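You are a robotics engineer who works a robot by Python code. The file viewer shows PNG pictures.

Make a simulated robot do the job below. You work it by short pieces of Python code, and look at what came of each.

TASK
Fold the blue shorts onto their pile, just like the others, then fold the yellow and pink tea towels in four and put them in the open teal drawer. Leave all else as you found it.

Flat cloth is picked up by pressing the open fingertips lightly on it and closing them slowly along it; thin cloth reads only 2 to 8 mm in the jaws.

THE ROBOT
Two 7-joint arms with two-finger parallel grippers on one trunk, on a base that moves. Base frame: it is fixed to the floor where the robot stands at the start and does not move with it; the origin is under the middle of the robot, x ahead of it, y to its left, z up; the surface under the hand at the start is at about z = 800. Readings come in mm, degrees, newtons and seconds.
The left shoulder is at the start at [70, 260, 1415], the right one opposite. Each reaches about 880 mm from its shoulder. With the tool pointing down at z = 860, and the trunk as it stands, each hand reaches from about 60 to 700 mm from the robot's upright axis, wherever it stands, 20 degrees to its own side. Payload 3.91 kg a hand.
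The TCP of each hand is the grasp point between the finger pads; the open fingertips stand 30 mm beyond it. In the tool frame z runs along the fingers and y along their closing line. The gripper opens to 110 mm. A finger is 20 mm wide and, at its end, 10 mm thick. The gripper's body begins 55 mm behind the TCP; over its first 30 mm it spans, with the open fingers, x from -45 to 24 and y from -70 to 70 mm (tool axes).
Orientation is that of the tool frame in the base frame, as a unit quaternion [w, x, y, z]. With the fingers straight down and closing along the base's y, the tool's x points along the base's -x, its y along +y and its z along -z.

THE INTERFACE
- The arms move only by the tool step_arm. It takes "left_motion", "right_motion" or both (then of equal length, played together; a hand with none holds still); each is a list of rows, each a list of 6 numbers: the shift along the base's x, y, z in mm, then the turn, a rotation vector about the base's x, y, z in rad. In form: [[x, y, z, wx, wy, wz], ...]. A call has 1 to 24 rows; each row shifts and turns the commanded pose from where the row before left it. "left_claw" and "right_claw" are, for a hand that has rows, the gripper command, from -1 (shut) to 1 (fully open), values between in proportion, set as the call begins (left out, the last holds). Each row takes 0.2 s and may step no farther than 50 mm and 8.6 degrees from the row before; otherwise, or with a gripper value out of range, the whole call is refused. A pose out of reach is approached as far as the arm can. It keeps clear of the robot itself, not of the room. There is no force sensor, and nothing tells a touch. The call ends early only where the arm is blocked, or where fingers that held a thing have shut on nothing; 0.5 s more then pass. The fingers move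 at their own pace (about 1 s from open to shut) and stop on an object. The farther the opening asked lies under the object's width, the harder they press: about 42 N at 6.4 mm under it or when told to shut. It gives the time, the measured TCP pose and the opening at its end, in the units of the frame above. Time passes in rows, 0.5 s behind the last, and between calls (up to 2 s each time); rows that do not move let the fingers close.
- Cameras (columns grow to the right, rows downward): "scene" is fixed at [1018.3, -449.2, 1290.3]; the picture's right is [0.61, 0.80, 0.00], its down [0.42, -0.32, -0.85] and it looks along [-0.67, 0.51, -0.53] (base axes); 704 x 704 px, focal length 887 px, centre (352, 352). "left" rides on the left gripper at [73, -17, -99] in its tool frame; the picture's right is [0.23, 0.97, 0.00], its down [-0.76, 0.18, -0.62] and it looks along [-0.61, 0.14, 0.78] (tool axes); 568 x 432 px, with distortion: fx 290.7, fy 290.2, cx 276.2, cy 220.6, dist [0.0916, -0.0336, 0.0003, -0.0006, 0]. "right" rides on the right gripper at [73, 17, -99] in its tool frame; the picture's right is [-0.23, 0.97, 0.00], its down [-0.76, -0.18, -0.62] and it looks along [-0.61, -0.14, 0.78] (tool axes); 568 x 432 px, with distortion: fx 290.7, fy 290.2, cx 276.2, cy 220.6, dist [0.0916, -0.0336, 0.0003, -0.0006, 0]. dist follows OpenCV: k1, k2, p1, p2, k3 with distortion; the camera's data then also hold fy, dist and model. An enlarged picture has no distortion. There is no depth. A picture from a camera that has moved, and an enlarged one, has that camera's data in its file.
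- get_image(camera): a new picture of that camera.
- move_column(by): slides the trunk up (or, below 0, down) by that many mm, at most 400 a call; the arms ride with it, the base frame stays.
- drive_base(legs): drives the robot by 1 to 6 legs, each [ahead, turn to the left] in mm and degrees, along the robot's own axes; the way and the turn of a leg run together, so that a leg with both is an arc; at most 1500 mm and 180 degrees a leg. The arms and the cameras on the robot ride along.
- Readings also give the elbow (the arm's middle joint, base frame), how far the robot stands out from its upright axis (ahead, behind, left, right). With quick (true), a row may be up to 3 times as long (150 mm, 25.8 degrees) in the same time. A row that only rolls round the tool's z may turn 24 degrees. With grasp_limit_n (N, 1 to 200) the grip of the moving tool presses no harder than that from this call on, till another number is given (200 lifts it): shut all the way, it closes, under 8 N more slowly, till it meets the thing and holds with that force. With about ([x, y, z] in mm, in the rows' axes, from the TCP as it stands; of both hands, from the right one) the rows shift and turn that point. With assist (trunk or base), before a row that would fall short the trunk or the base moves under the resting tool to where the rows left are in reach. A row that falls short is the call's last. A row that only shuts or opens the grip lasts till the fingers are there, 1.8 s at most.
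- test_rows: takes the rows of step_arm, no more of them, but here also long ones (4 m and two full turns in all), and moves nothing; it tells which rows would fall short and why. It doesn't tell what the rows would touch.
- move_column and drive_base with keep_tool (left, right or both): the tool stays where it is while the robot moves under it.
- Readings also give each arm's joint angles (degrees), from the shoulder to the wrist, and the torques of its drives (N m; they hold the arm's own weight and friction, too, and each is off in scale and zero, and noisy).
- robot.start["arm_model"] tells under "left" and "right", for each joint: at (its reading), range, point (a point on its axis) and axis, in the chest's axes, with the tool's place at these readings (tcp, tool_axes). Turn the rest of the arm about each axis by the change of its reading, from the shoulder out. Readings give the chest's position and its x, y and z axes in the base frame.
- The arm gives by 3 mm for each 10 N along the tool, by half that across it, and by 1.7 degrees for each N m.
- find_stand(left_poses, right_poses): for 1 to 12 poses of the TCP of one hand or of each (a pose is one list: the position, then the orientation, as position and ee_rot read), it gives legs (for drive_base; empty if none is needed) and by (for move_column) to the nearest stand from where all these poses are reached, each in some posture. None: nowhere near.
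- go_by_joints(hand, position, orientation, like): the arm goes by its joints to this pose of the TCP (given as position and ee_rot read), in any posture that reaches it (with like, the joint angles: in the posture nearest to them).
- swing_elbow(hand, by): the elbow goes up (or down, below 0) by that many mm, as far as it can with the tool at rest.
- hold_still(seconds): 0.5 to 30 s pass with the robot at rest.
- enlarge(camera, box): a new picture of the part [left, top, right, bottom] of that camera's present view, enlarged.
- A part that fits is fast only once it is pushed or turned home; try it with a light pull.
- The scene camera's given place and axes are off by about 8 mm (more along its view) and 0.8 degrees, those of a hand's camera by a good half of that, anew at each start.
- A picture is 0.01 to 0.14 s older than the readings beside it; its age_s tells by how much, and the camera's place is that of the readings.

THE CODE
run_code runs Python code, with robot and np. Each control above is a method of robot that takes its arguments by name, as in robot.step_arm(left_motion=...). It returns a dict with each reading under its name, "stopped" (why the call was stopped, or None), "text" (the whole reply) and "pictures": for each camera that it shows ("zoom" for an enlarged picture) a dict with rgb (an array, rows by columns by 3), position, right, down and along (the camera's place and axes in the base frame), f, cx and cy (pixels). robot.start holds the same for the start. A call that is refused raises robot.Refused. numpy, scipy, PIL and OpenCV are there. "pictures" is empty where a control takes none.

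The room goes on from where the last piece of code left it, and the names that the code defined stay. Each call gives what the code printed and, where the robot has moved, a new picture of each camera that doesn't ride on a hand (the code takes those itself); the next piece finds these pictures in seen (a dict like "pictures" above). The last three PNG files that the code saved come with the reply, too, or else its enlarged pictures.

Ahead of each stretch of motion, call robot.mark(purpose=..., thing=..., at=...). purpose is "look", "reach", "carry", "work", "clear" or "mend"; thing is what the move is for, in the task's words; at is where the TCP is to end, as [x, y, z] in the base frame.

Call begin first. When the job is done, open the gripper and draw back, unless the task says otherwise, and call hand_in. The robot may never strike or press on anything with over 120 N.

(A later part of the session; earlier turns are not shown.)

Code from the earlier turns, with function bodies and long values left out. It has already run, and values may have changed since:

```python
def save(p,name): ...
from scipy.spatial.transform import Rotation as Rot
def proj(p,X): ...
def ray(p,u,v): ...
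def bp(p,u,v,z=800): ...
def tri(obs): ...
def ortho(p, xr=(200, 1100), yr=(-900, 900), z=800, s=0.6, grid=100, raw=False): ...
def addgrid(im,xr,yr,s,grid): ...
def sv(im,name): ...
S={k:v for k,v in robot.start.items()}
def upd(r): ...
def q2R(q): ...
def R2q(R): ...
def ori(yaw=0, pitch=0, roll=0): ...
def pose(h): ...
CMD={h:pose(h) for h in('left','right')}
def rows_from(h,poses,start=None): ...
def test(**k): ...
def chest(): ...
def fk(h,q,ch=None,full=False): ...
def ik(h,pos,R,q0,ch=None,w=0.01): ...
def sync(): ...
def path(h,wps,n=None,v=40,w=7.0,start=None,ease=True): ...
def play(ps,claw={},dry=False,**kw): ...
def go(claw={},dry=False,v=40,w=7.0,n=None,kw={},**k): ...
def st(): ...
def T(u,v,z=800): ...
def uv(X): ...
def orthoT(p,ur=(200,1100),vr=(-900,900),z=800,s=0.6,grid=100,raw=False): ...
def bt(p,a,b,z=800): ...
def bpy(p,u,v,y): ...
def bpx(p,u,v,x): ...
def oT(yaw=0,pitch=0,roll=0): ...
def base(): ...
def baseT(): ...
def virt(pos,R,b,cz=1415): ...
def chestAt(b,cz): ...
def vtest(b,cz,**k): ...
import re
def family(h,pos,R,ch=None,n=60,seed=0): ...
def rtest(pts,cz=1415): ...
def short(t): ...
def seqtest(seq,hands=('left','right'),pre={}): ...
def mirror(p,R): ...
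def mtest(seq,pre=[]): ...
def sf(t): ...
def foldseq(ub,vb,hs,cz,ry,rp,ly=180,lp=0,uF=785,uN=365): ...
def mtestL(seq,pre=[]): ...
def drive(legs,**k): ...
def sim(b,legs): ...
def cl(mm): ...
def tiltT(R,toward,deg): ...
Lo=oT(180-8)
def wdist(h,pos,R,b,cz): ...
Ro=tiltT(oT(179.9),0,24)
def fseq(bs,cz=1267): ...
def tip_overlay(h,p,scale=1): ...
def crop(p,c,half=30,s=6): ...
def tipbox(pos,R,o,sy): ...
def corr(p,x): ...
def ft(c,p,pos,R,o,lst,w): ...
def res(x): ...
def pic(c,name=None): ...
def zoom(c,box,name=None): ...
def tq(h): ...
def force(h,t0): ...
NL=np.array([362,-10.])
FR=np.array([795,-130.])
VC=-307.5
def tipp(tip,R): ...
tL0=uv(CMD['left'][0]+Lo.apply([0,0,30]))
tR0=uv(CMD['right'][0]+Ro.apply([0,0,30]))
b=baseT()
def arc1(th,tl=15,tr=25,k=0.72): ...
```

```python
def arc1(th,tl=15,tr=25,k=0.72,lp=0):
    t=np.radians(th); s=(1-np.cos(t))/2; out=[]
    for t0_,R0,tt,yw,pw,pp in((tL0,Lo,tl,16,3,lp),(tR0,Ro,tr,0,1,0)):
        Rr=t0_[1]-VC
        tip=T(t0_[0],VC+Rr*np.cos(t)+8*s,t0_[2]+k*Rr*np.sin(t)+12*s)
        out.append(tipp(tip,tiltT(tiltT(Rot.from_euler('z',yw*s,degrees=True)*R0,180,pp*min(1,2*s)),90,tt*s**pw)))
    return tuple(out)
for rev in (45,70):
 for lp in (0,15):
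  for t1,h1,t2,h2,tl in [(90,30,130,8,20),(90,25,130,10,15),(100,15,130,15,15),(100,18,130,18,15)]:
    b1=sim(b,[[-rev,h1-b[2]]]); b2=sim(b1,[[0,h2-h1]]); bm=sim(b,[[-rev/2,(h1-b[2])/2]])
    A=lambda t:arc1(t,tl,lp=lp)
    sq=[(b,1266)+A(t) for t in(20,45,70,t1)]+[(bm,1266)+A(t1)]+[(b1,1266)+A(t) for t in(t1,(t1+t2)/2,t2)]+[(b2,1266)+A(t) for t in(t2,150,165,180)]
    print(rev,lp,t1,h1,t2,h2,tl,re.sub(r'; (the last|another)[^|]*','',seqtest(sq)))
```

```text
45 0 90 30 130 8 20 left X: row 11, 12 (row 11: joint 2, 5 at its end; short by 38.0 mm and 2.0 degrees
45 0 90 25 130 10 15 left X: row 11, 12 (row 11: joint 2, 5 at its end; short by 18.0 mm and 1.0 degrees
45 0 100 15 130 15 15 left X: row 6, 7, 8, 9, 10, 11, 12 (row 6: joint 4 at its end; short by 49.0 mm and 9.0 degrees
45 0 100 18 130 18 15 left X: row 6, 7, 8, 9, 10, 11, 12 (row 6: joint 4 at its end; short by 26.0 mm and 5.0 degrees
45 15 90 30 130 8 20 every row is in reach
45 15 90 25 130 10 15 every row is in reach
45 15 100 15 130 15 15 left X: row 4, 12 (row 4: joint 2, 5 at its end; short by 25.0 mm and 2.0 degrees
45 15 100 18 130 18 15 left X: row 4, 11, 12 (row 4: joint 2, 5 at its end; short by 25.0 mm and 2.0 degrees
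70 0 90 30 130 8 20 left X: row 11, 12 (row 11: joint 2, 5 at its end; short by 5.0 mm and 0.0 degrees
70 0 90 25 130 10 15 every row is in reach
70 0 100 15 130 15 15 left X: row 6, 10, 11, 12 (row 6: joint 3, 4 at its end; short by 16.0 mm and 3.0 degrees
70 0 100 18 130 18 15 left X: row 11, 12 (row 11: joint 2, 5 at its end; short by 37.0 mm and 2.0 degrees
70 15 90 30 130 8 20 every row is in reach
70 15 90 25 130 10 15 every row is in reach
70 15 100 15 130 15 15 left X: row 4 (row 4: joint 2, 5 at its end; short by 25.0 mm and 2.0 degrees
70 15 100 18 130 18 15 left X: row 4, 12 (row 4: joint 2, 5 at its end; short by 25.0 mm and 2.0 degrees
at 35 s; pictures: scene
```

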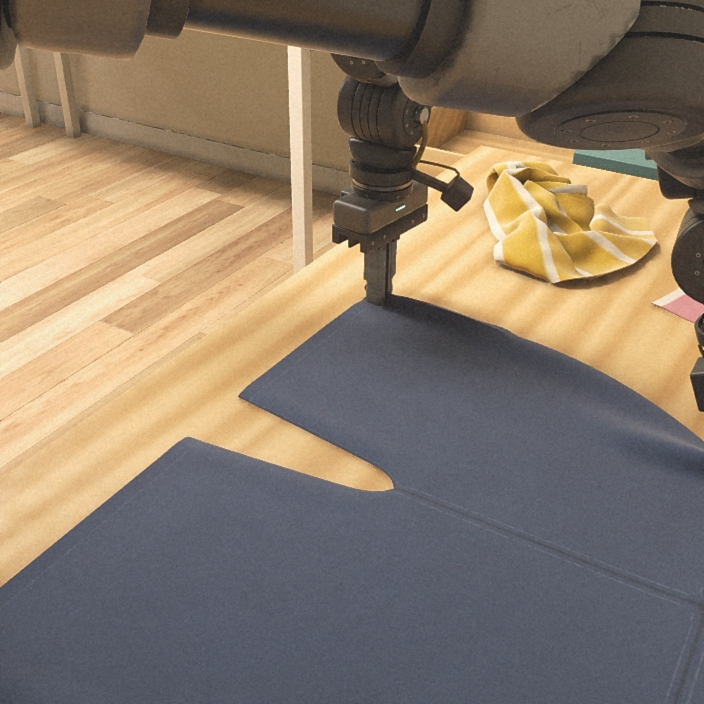

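```python
A=lambda t:arc1(t,18,lp=8)
def arcplay(A,ths,dry=False,**kw):
    ps_=[A(t) for t in ths]
    return play({'left':[p[0] for p in ps_],'right':[p[1] for p in ps_]},dry=dry,**kw)
def eased(a,b,n,k=0.5):
    s=np.arange(1,n+1)/n; return a+(b-a)*((1-k)*s+k*(0.5-0.5*np.cos(np.pi*s)))
robot.mark(purpose='work',thing='blue shorts',at=list(A(90)[0][0]))
arcplay(A,eased(0,90,16)); st()
pl=pic('left','a.png'); pr_=pic('right','b.png')
```

```text
left [ 453.3 -144.2 1032.9] open 3.7 q [ 111.  -19. -104.  106.  -70.   20.  -28.] elbow [281.0, -63.0, 1386.0] err [-0.5  0.7 -0.7]
right [852.8  12.5 947.1] open 6.7 q [  96.   56. -116.  108.  -68.  -30.   25.] elbow [933.0, -221.0, 1280.0] err [-0.2  0.8 -0.8]
t 38.2 base [348.4, -468.3, 84.0] chest [348.2, -468.8, 1267.2]
at 40 s; pictures: scene, a.png, b.png
```

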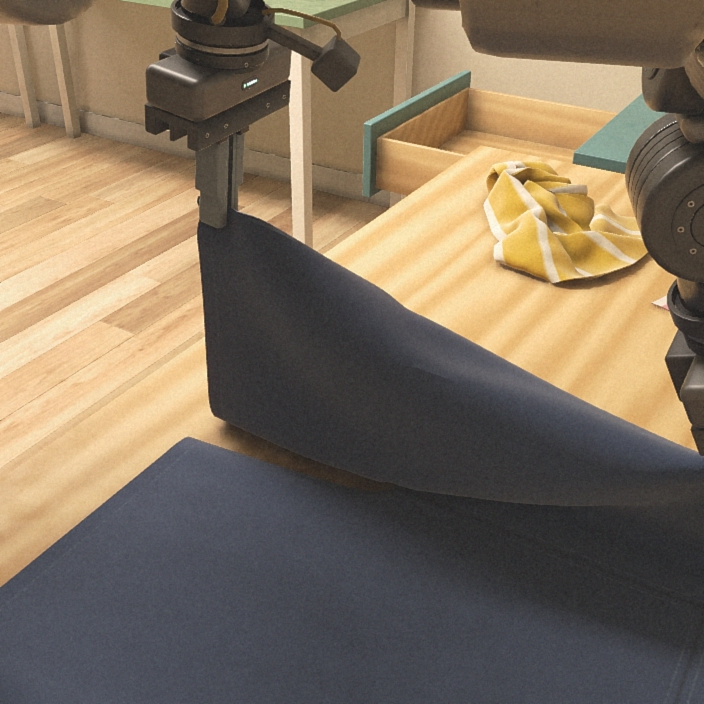

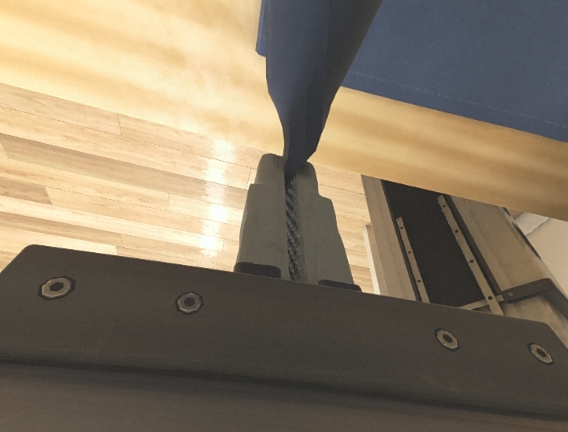

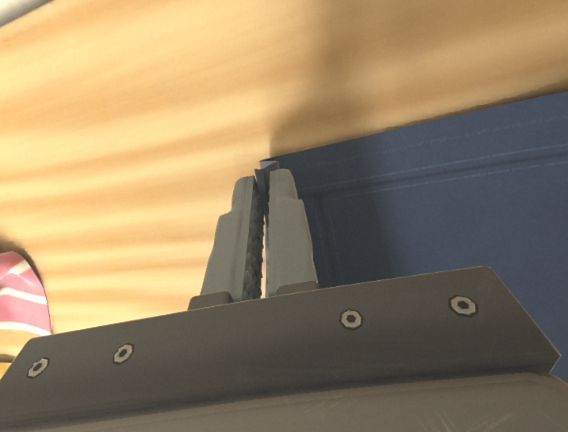

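```python
robot.mark(purpose='work',thing='blue shorts',at=list(A(130)[0][0]))
drive([[-70,27-baseT()[2]]],keep_tool='both'); st()
for h in CMD: print(np.degrees((pose(h)[1]*CMD[h][1].inv()).magnitude()))
b1=baseT(); b2=sim(b1,[[0,8-b1[2]]])
print(seqtest([(b1,1266)+A(t) for t in(100,115,130)]+[(b2,1266)+A(t) for t in(130,150,165,180)]))
```

```text
base [  98.1 -609.5   27.6]
left [ 450.2 -141.8 1033. ] open 3.7 q [ 110.   18. -110.  129.  -72.   14.   -9.] elbow [326.0, 16.0, 1381.0] err [-3.6  3.1 -0.6]
right [847.7  19.4 947.1] open 6.7 q [  86.  -14. -118.   21.  -55.    5.  -16.] elbow [704.0, -295.0, 1224.0] err [-5.3  7.7 -0.8]
t 45.7 base [319.8, -528.1, 49.7] chest [321.6, -530.8, 1266.7]
0.34071392605040574
0.7323535226600105
right X: row 4 (row 4: joint 2 at its end; short by 8.0 mm and 1.0 degrees; another posture of the arm reaches the last pose
at 46 s; pictures: scene
```

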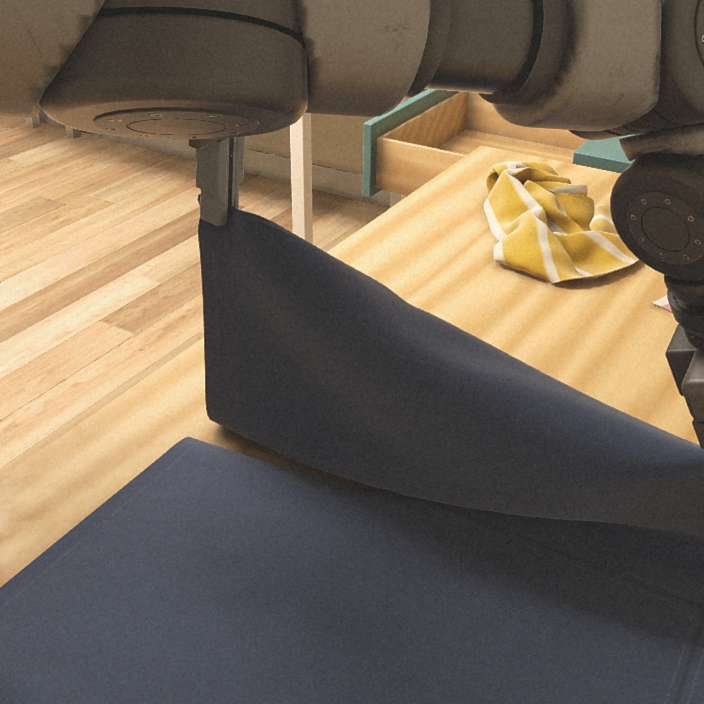

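```python
sync()
for t2,h2 in [(130,27.6),(140,18),(140,14),(135,14),(145,12)]:
    b2=sim(b1,[[0,h2-b1[2]]])
    print(t2,h2,seqtest([(b1,1266)+A(t) for t in(100,115,t2)]+[(b2,1266)+A(t) for t in(t2,155,168,180)]))
```

```text
130 27.6 left X: row 5, 6, 7 (row 5: joint 2, 5 at its end; short by 48.0 mm and 3.0 degrees; the last pose is in reach with the trunk moved by -600.0 mm
140 18 left X: row 6, 7 (row 6: joint 2, 5 at its end; short by 44.0 mm and 2.0 degrees; the last pose is in reach with the trunk moved by -450.0 mm
140 14 left X: row 6, 7 (row 6: joint 2, 5 at its end; short by 11.0 mm and 1.0 degrees; the last pose is in reach with the trunk moved by -200.0 mm
135 14 left X: row 6, 7 (row 6: joint 2, 5 at its end; short by 11.0 mm and 1.0 degrees; the last pose is in reach with the trunk moved by -200.0 mm
145 12 left X: row 3, 7 (row 3: joint 2, 5 at its end; short by 12.0 mm and 1.0 degrees; the last pose is in reach with the trunk moved by -200.0 mm
at 46 s; pictures: scene
```

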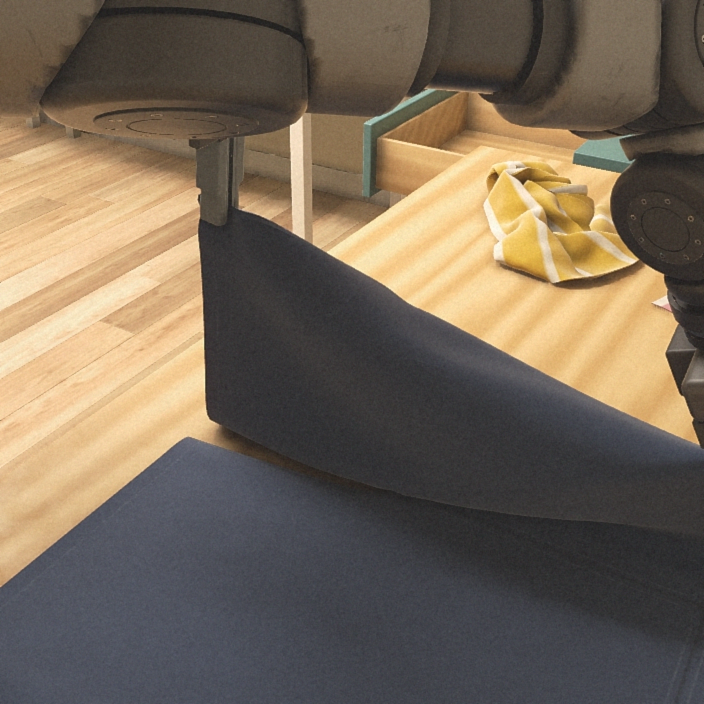

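```python
b2=sim(b1,[[0,9-b1[2]]])
t=seqtest([(b1,1266)+A(t) for t in(100,115,137)]+[(b2,1266)+A(t) for t in(137,155,168,180)]); print(t)
if 'X' not in t:
    arcplay(A,eased(90,137,8))
    drive([[0,9-baseT()[2]]],keep_tool='both'); st(); sync()
    arcplay(A,eased(137,168,6)); st()
    pl=pic('left','a.png'); pr_=pic('right','b.png')
```

```text
every row is in reach
base [  99.5 -614.3    9.6]
left [ 529.1 -331.5  974.8] open 3.7 q [ 103.   -8. -111.  130.  -69.    9.   43.] elbow [600.0, -156.0, 1339.0] err [-0.5  0.5  0. ]
right [894.  -91.5 916.1] open 6.3 q [  82.  -14. -109.   34.  -44.   -2.  -24.] elbow [758.0, -430.0, 1204.0] err [-1.6  2.   0.3]
t 51.9 base [322.9, -532.0, 31.7] chest [321.7, -530.6, 1266.3]
left [ 555.9 -396.   882.5] open 3.7 q [  89.  -24. -118.  107.  -75.    7.   39.] elbow [624.0, -248.0, 1245.0] err [0.2 0.4 0.3]
right [ 909.7 -129.1  864.7] open 6.3 q [  77.   -5. -109.   44.  -36.   -7.  -25.] elbow [794.0, -475.0, 1172.0] err [-0.3 -0.2  0.4]
t 53.9 base [322.9, -532.0, 31.8] chest [321.9, -530.9, 1267.2]
at 55 s; pictures: scene, a.png, b.png
```

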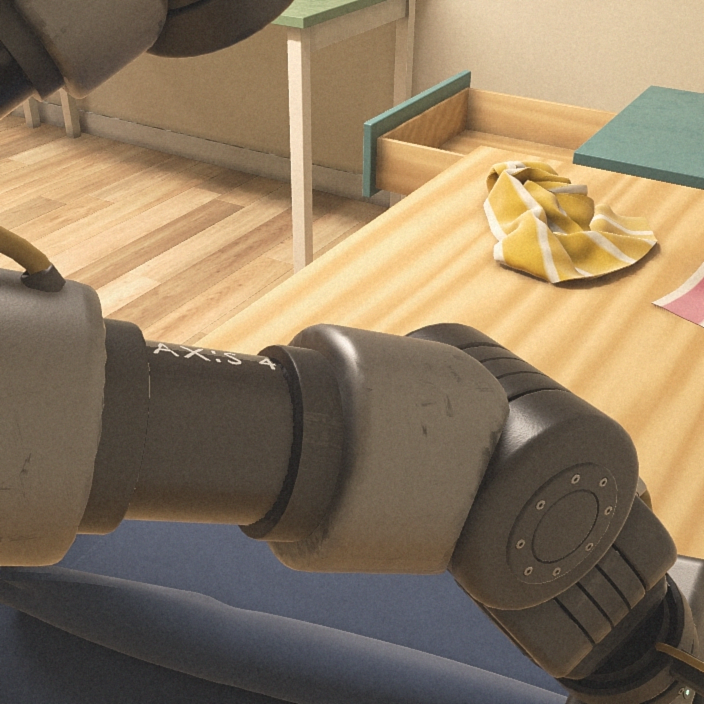

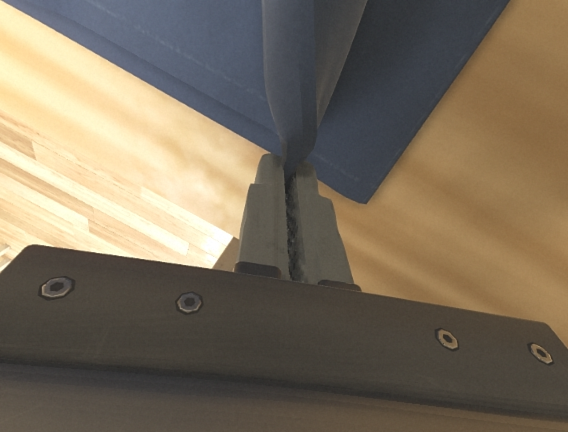

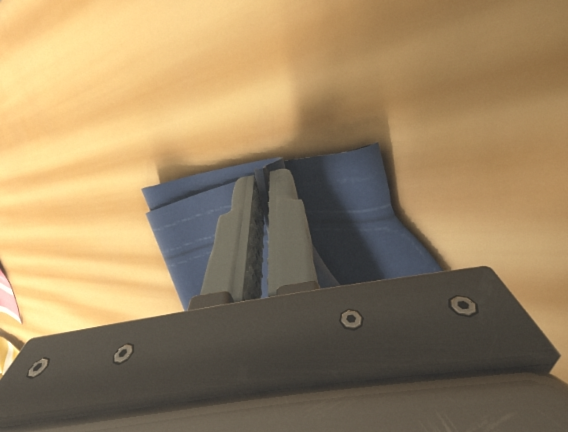

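```python
a=orthoT(pl,(260,500),(-680,-400),z=805,s=2,grid=20); b_=orthoT(pr_,(660,900),(-560,-260),z=808,s=2,grid=20)
sv(np.hstack([a,b_]),'o1.png')
zr=zoom('right',[120,110,440,320],'b.png')
for h in CMD: print(uv(pose(h)[0]+pose(h)[1].apply([0,0,30])))
```

```text
[ 362.39626469 -566.70557732  854.19834416]
[ 806.86356394 -449.89885594  839.7469481 ]
at 55 s; pictures: o1.png, b.png
```

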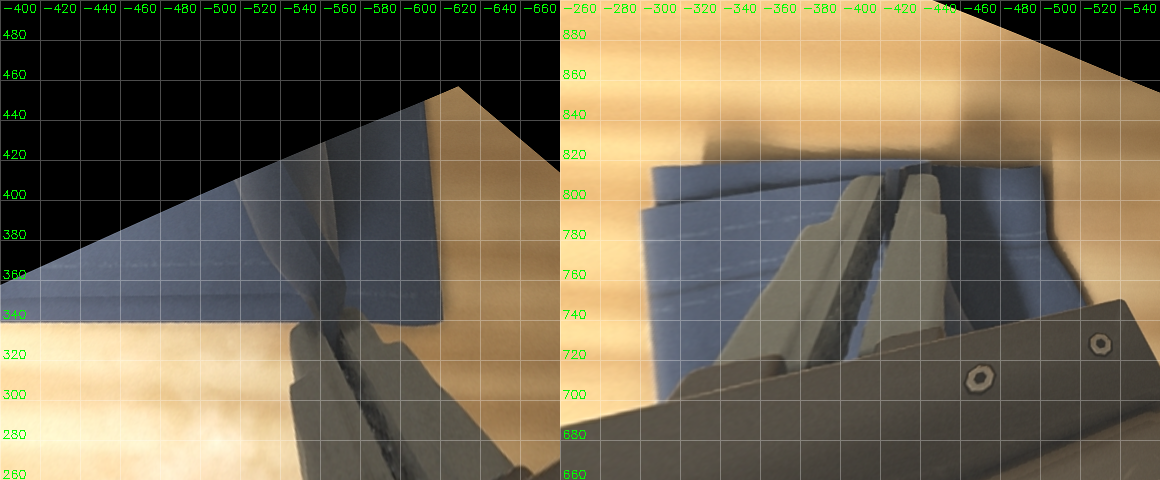

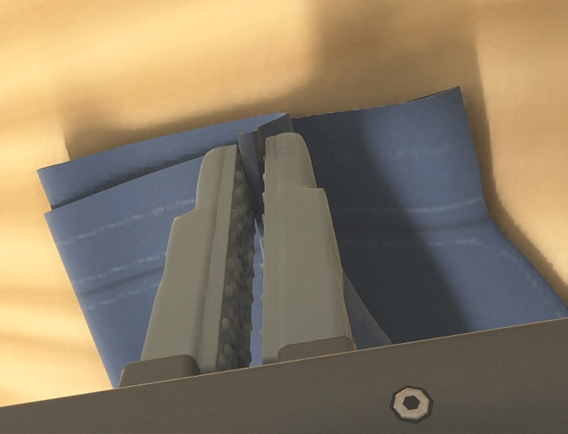

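```python
zl=zoom('left',[0,0,400,230],'a.png'); zl2=zoom('left',[200,70,380,215],'b.png'); print(uv(zl['position']))
```

```text
[ 445.00680374 -573.1302909   972.67722362]
at 55 s; pictures: a.png, b.png
```

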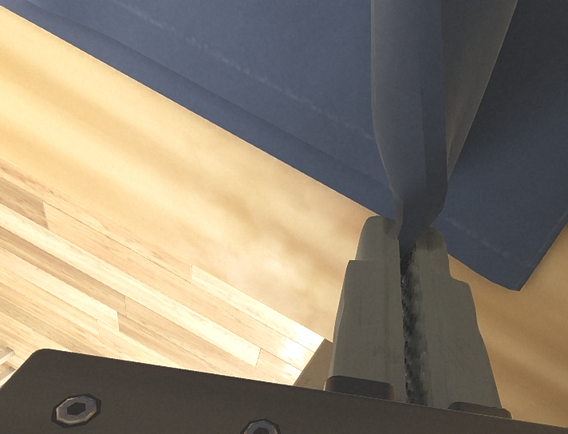

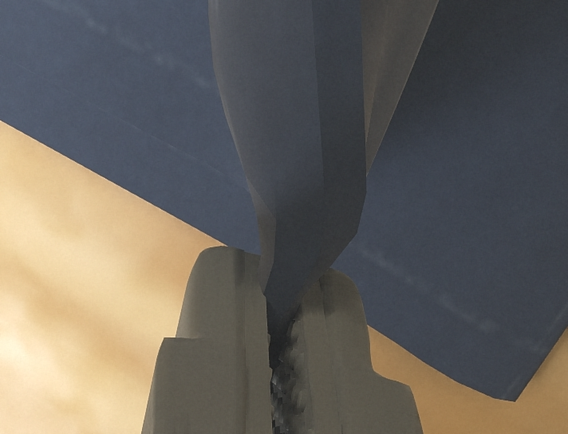

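```python
L,R_=A(180)
Lw=(L[0]+T(-10,-6,0),L[1]); Rw=(R_[0]+T(0,-6,-2),R_[1])
r=go(left=[Lw],right=[Rw],v=12,dry=True)
if 'short' in r['text']:
    L=arc1(180,12,lp=8)[0]; Lw=(L[0]+T(-10,-6,0),L[1]); r=go(left=[Lw],right=[Rw],v=12,dry=True)
if 'short' not in r['text']:
    robot.mark(purpose='work',thing='blue shorts',at=list(Lw[0]))
    go(left=[Lw],right=[Rw],v=12); st()
    pl=pic('left','a.png'); pr_=pic('right','b.png')
    a=orthoT(pl,(260,500),(-680,-400),z=805,s=2,grid=20); b_=orthoT(pr_,(660,900),(-560,-260),z=808,s=2,grid=20)
    sv(np.hstack([a,b_]),'o1.png')
```

```text
TEST 4 every row is in reach
left [ 551.1 -410.6  841.4] open 3.7 q [  77.  -23. -117.   99.  -84.   -0.   35.] elbow [614.0, -254.0, 1175.0] err [0.1 0.8 0.1]
right [ 912.4 -137.4  840.8] open 6.3 q [  74.   -5. -110.   42.  -34.   -6.  -27.] elbow [791.0, -479.0, 1155.0] err [-1.1  0.2  1.4]
t 56.1 base [322.9, -532.0, 31.8] chest [321.2, -530.9, 1266.6]
at 56 s; pictures: scene, a.png, b.png, o1.png
```

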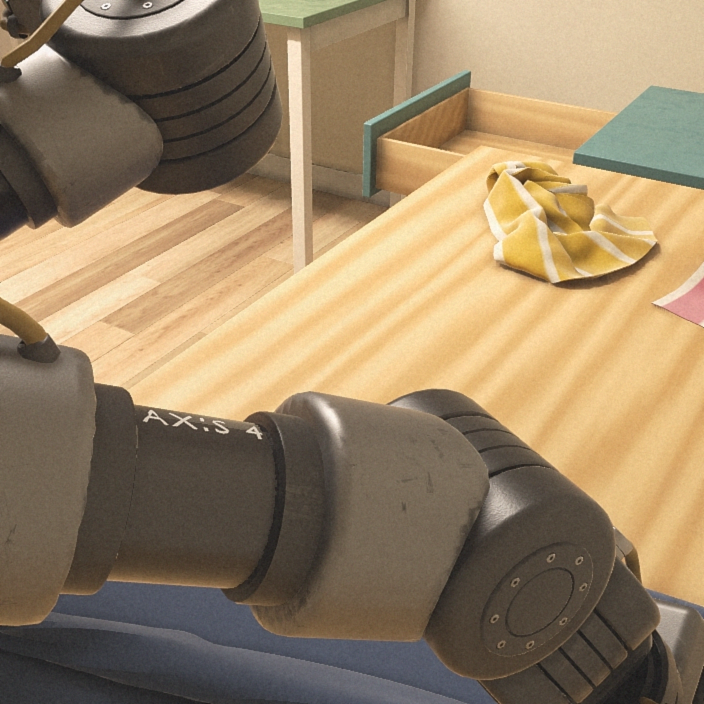

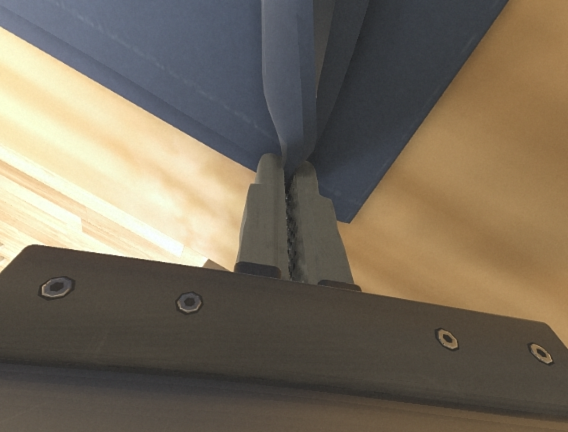

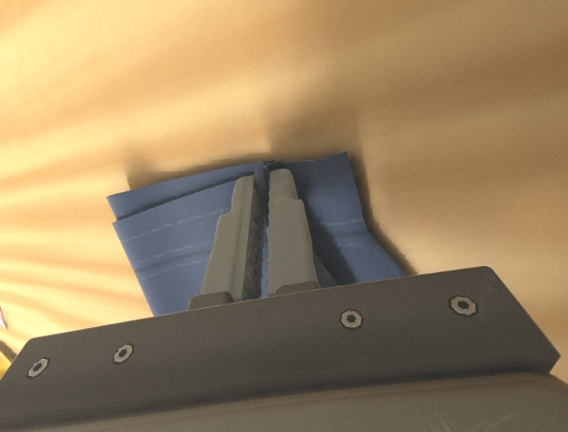

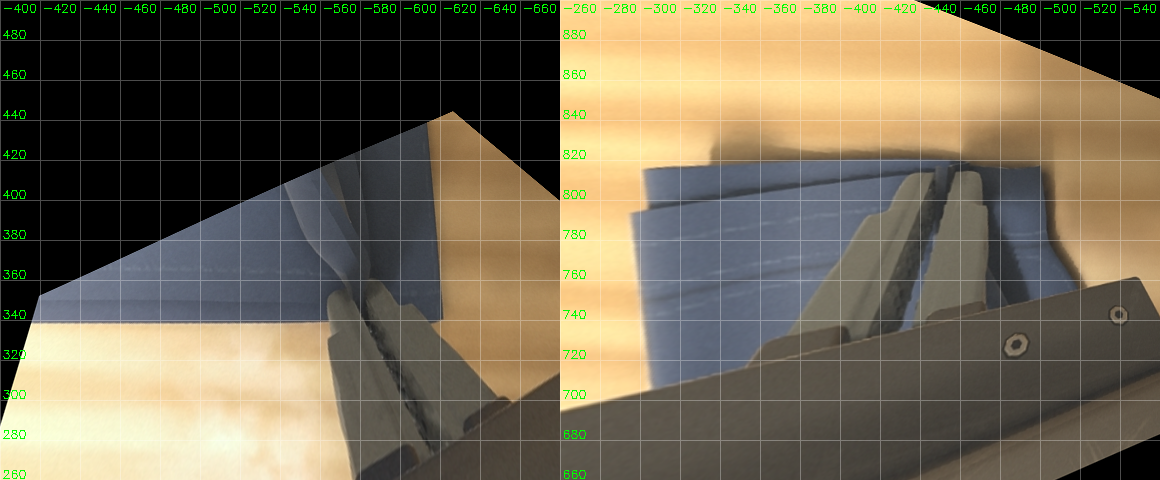

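```python
pL,RL=CMD['left']; pR,RR=CMD['right']
wl=[(pL+T(0,0,45),RL),(T(420,-440,950),oT(-140))]
wr=[(pR+T(0,0,45),RR),(T(690,-560,960),oT(140))]
r=go(left=wl,right=wr,dry=True)
if 'short' not in r['text']:
    robot.mark(purpose='clear',thing='blue shorts',at=list(wl[-1][0]))
    go(left=[(pL+T(0,0,12),RL)],right=[(pR+T(0,0,14),RR)],n=3,claw={'left':cl(55),'right':cl(55)})
    pl0=pic('left'); pr0=pic('right')
    go(left=wl,right=wr); st()
    pl=pic('left'); pr_=pic('right')
    sv(np.vstack([np.hstack([pl0['rgb'],pr0['rgb']]),np.hstack([pl['rgb'],pr_['rgb']])]),'a.png')
    a=orthoT(pl,(280,880),(-700,-250),z=808,s=1.3,grid=50); b_=orthoT(pr_,(280,880),(-700,-250),z=808,s=1.3,grid=50)
    sv(np.hstack([a,b_]),'o1.png')
```

```text
TEST 9 every row is in reach
left [ 553.6 -249.6  949.7] open 54.8 q [  97.   12. -116.  133.  -67.  -11.   58.] elbow [541.0, -36.0, 1311.0] err [-0.9  0.5 -0.3]
right [ 849.8 -260.   960.2] open 55.5 q [  90.   -1. -104.   62.  -78.    7.   23.] elbow [822.0, -491.0, 1272.0] err [ 0.  -0.1  0.2]
t 59.5 base [322.8, -532.0, 31.8] chest [321.7, -530.9, 1276.0]
at 60 s; pictures: scene, a.png, o1.png
```

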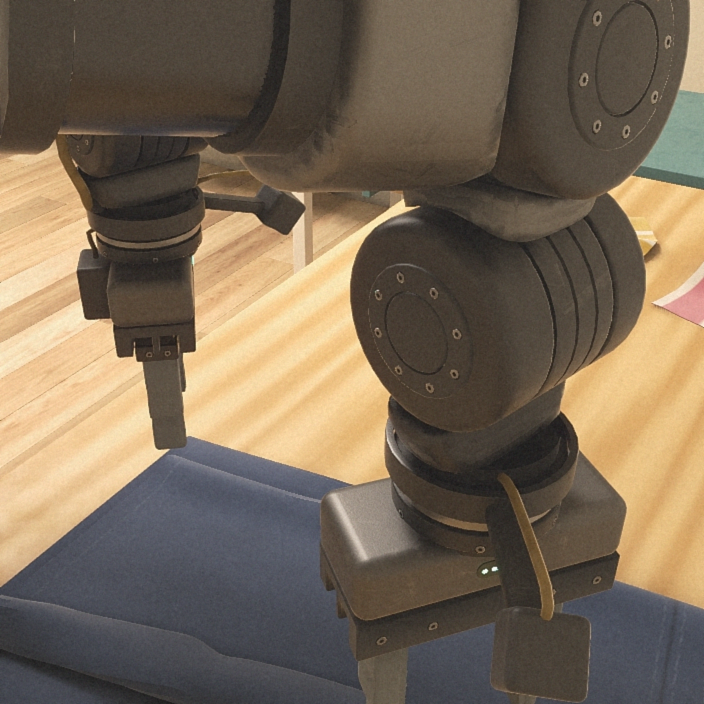

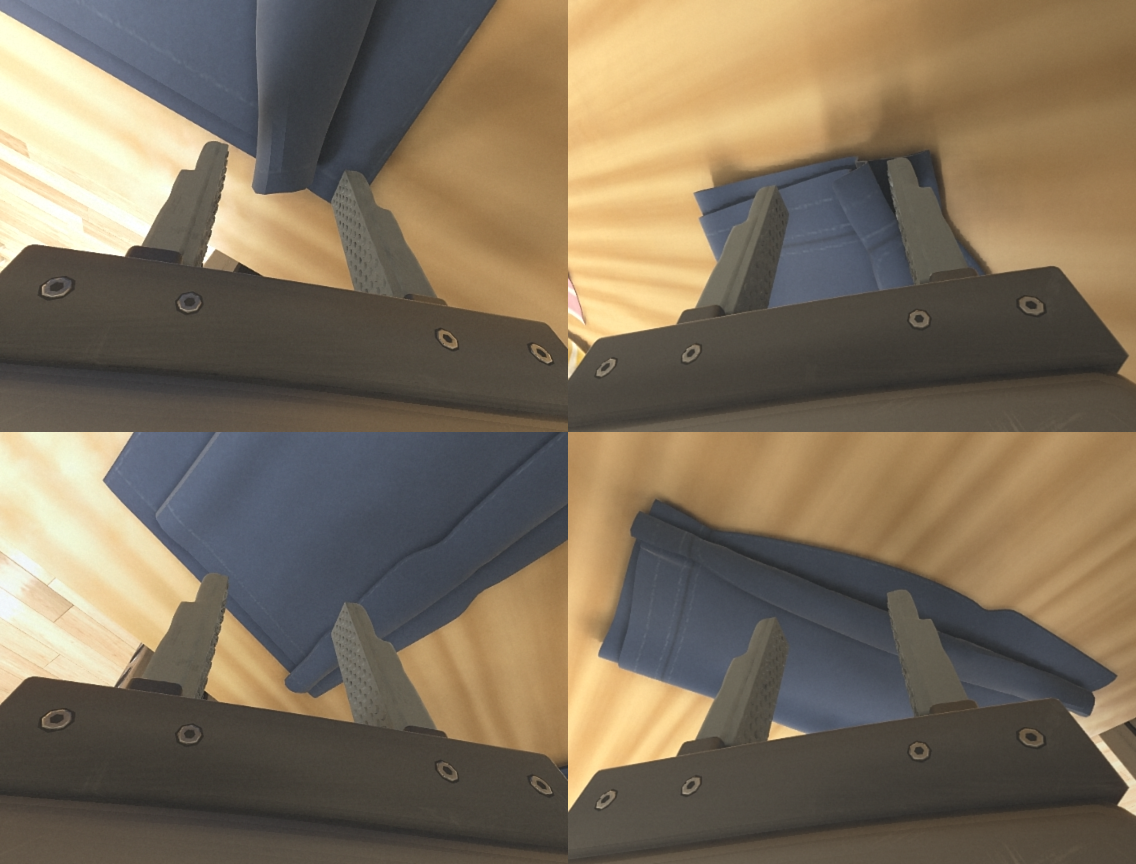

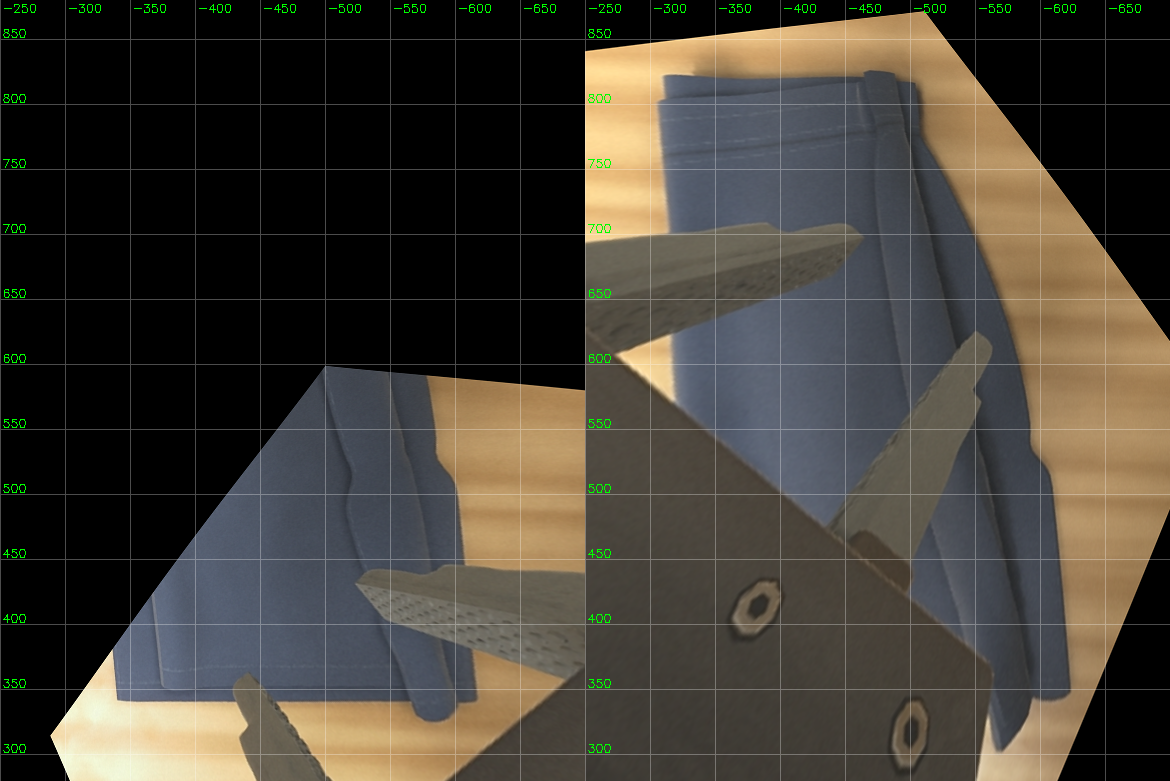

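```python
za=zoom('left',[90,0,290,150],'a.png'); zb=zoom('right',[20,55,220,245],'b.png'); zc=zoom('scene',[120,410,380,560],'c.png')
```

```text
at 60 s; pictures: a.png, b.png, c.png
```

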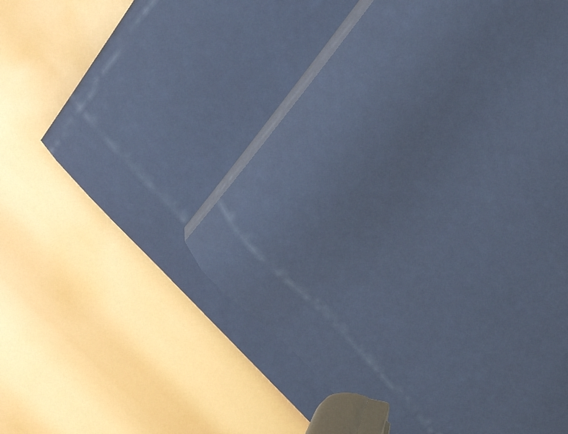

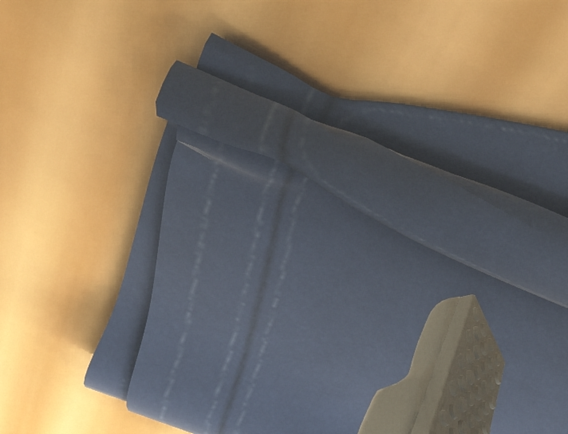

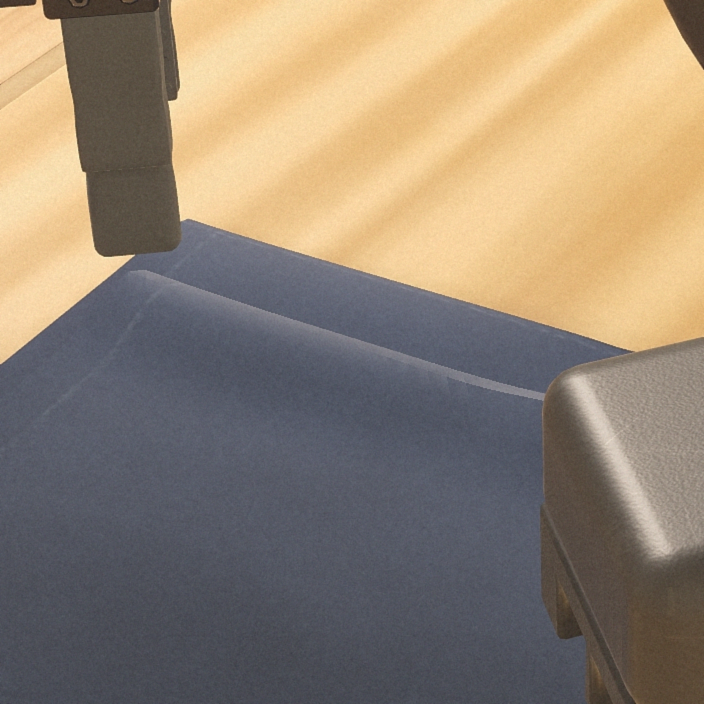

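```python
Lo=tiltT(oT(-79),-79,10); Ro=tiltT(oT(104),104,14)
def tp(u,v,z,R): return tipp(T(u,v,z),R)
wl=[tp(432,-490,850,Lo),tp(434,-497,811,Lo)]; wr=[tp(664,-445,850,Ro),tp(666,-452,812,Ro)]
wl2=[tp(440,-530,808,Lo),tp(460,-640,808,Lo)]; wr2=[tp(674,-485,809,Ro),tp(700,-595,809,Ro)]
r=go(left=wl+wl2,right=wr+wr2,dry=True)
if 'short' not in r['text']:
    robot.mark(purpose='mend',thing='blue shorts',at=list(wl2[-1][0]))
    go(left=wl,right=wr,v=30,claw={'left':cl(100),'right':cl(100)}); st()
    pl=pic('left'); pr_=pic('right'); sv(np.hstack([pl['rgb'],pr_['rgb']]),'a.png')
```

```text
TEST 14 every row is in reach
left [ 585.3 -293.5  840.1] open 100.3 q [  80.   12. -117.  119.  -58.  -24.  102.] elbow [534.0, -38.0, 1190.0] err [-0.7 -0.2 -0.4]
right [ 790.9 -174.8  840.8] open 99.5 q [  77.  -12. -108.   40.  -60.   12.   51.] elbow [763.0, -443.0, 1176.0] err [-0.4 -0.1 -0.3]
t 62.1 base [322.9, -532.0, 31.8] chest [321.8, -530.3, 1267.1]
at 62 s; pictures: scene, a.png
```

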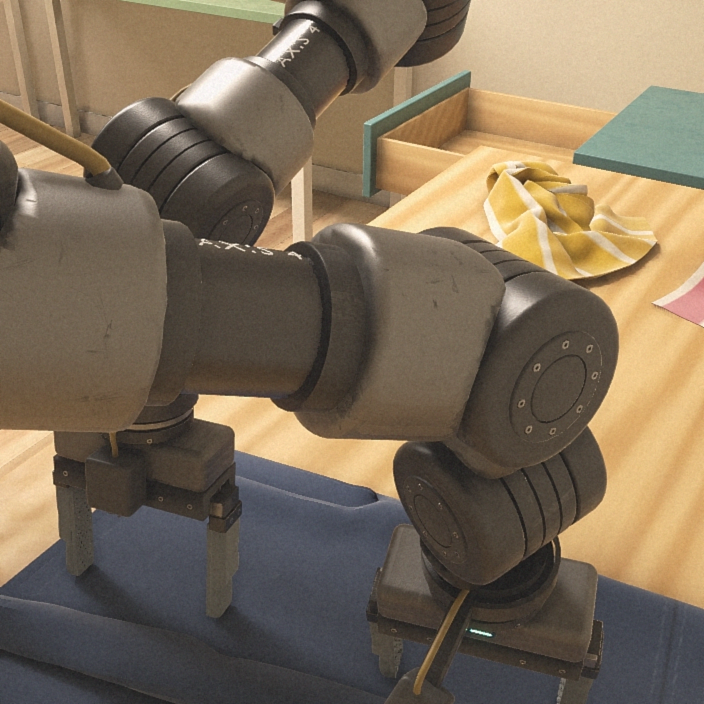

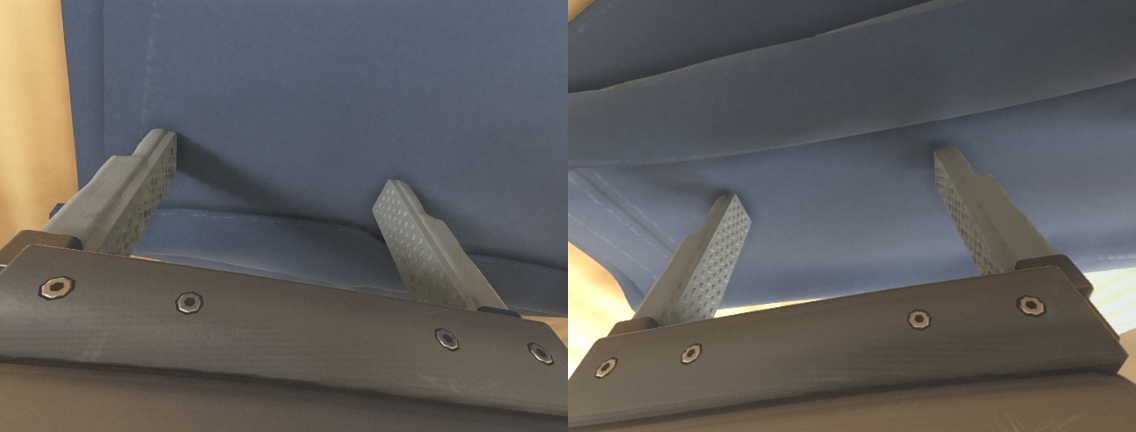

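```python
go(left=[wl2[0],tp(448,-575,808.5,Lo)],right=[wr2[0],tp(684,-530,809.5,Ro)],v=14); st()
pl=pic('left'); pr_=pic('right'); sv(np.hstack([pl['rgb'],pr_['rgb']]),'a.png')
```

```text
left [ 628.1 -361.2  838.5] open 100.3 q [  79.   -0. -115.  109.  -60.  -21.  106.] elbow [576.0, -105.0, 1185.0] err [-0.2 -0.9  0.5]
right [ 837.8 -240.7  839.1] open 99.5 q [  77.    2. -104.   54.  -60.    7.   50.] elbow [821.0, -508.0, 1177.0] err [ 0.6 -0.4  0.5]
t 63.8 base [322.9, -532.0, 31.8] chest [321.9, -531.2, 1268.4]
at 64 s; pictures: scene, a.png
```

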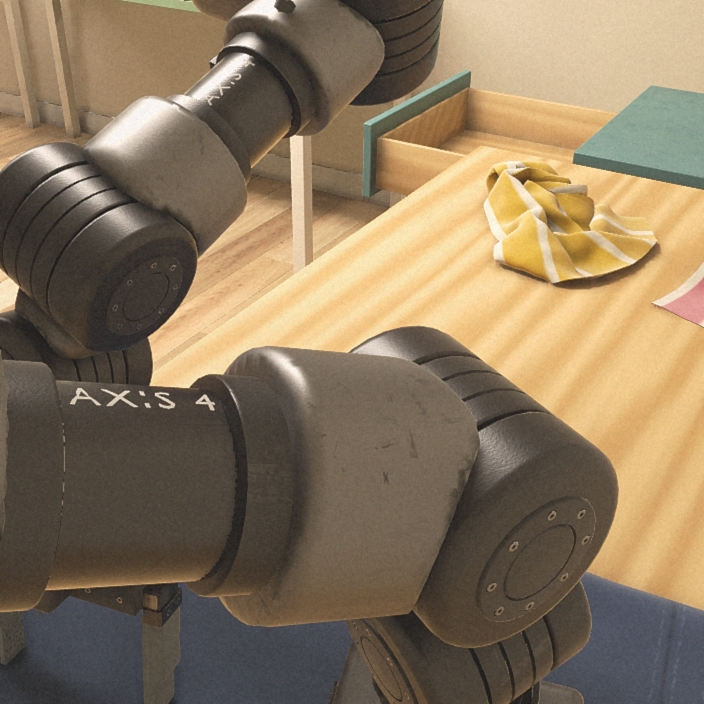

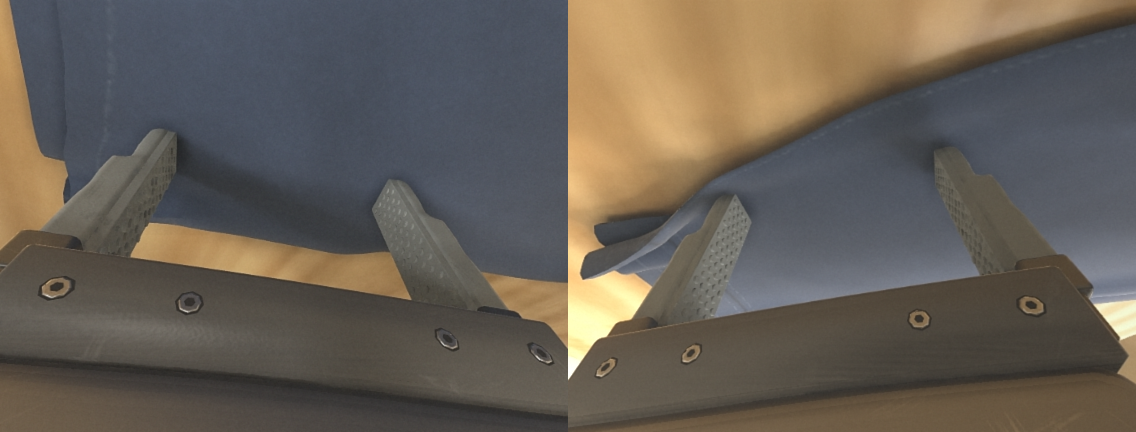

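```python
za=zoom('left',[0,90,220,270],'a.png'); zb=zoom('right',[0,150,200,330],'b.png')
a=orthoT(pl,(280,880),(-700,-250),z=808,s=1.3,grid=50); b_=orthoT(pr_,(280,880),(-700,-250),z=808,s=1.3,grid=50)
sv(np.hstack([a,b_]),'o1.png')
```

```text
at 64 s; pictures: a.png, b.png, o1.png
```

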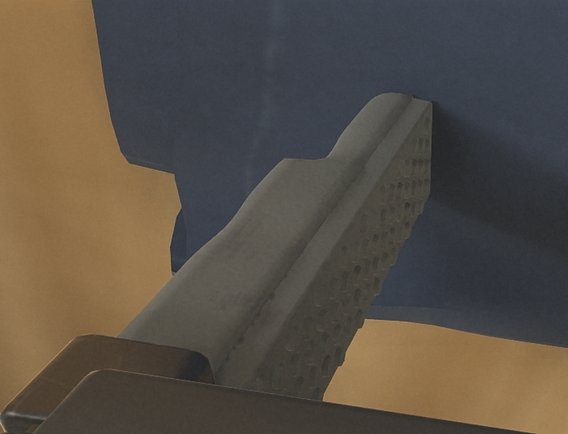

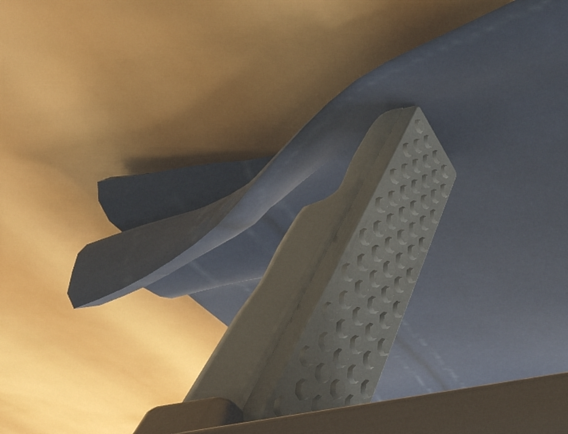

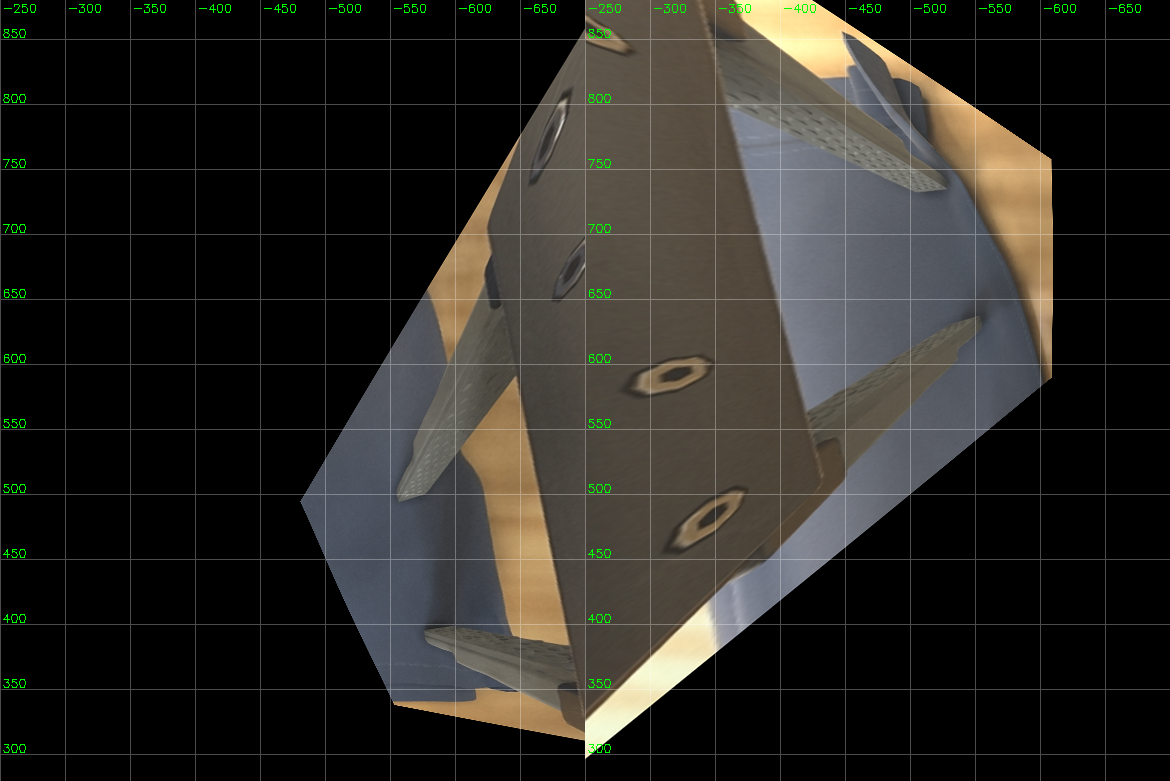

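```python
Ro2=tiltT(tiltT(oT(120),0,22),90,15)
Lg=oT(-90)
pL,RL=CMD['left']; pR,RR=CMD['right']
wr=[(pR+T(10,10,35),RR),tp(795,-425,845,Ro2),tp(803,-420,816,Ro2)]
wl=[(pL+T(5,10,40),RL),tp(500,-420,870,Lg),tp(500,-360,880,Lg)]
wr2=[tp(803,-450,812,Ro2),tp(803,-492,812,Ro2)]
r=go(left=wl+[wl[-1]]*0,right=wr,dry=True); r2=go(right=wr+wr2,dry=True)
if 'short' not in r['text']+r2['text']:
    robot.mark(purpose='mend',thing='blue shorts',at=list(wr2[-1][0]))
    go(left=wl[:1],right=wr[:1],v=25)
    go(left=wl[1:],right=wr[1:],v=30,claw={'left':cl(70),'right':cl(8)})
    p0=pic('right')
    go(right=wr2,v=14); st()
    pl=pic('left'); pr_=pic('right'); sv(np.hstack([p0['rgb'],pr_['rgb']]),'a.png'); save(pl,'b.png')
```

```text
TEST 8 every row is in reach
TEST 8 every row is in reach
left [ 597.5 -146.2  910.2] open 70.3 q [  94.   25. -118.  116.  -65.   -8.   79.] elbow [479.0, 27.0, 1280.0] err [-1.1 -0.3  0.2]
right [ 920.2 -165.7  839.6] open 8.5 q [ 52.  -6. -36.  43. -37. -57. -37.] elbow [749.0, -505.0, 1055.0] err [-1.1 -0.3  0.7]
t 69.8 base [322.9, -532.0, 31.8] chest [321.4, -530.9, 1267.5]
at 70 s; pictures: scene, a.png, b.png
```

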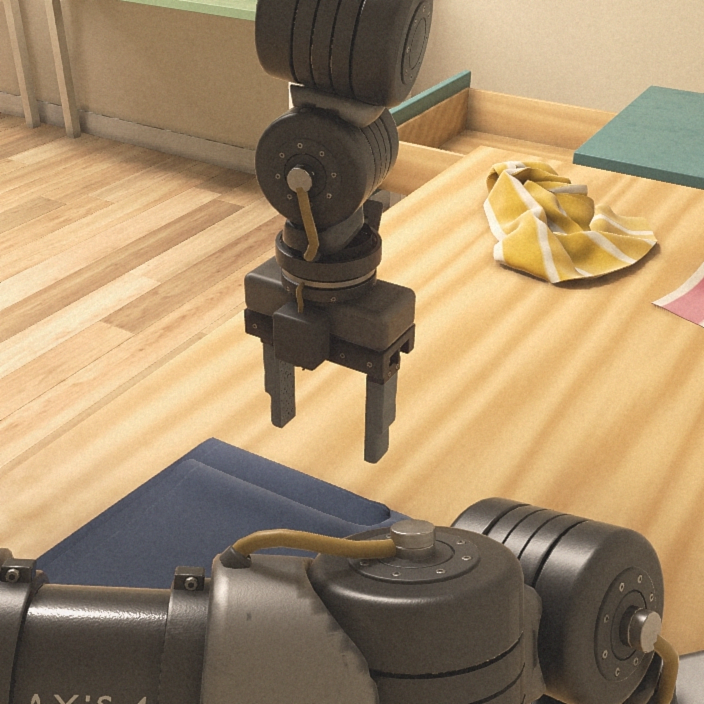

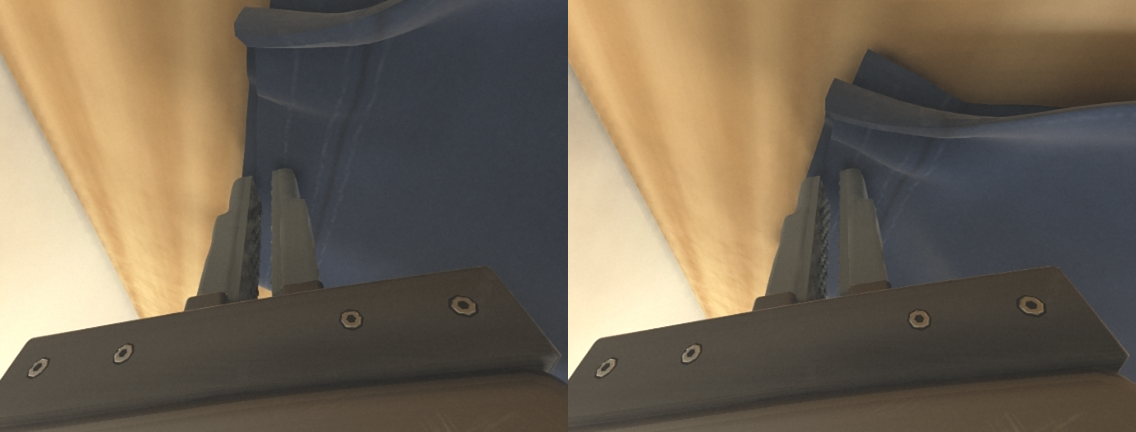

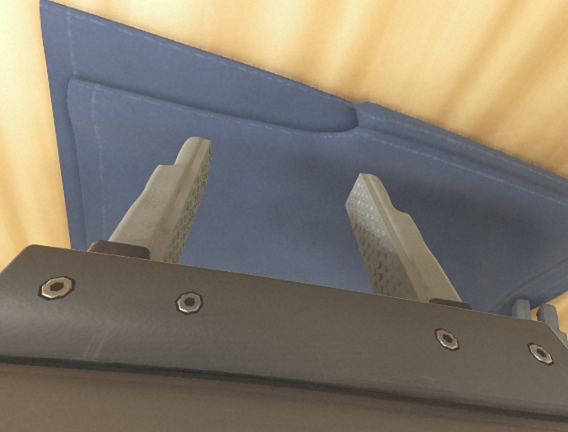

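```python
zb=zoom('right',[220,20,440,200],'b.png')
print('corner tip',tri([(p0,243,8),(pr_,266,79)]))
a=orthoT(pl,(280,880),(-700,-250),z=808,s=1.3,grid=50); b_=orthoT(pr_,(280,880),(-700,-250),z=808,s=1.3,grid=50)
sv(np.hstack([a,b_]),'o1.png')
print(uv(pr_['position']))
```

```text
corner tip (array([994.71557063, -70.08763763, 638.73744888]), [array([18.5, -7.9]), array([-15.1,   5.8])])
[ 772.15917565 -602.41132702  913.37003492]
at 70 s; pictures: b.png, o1.png
```

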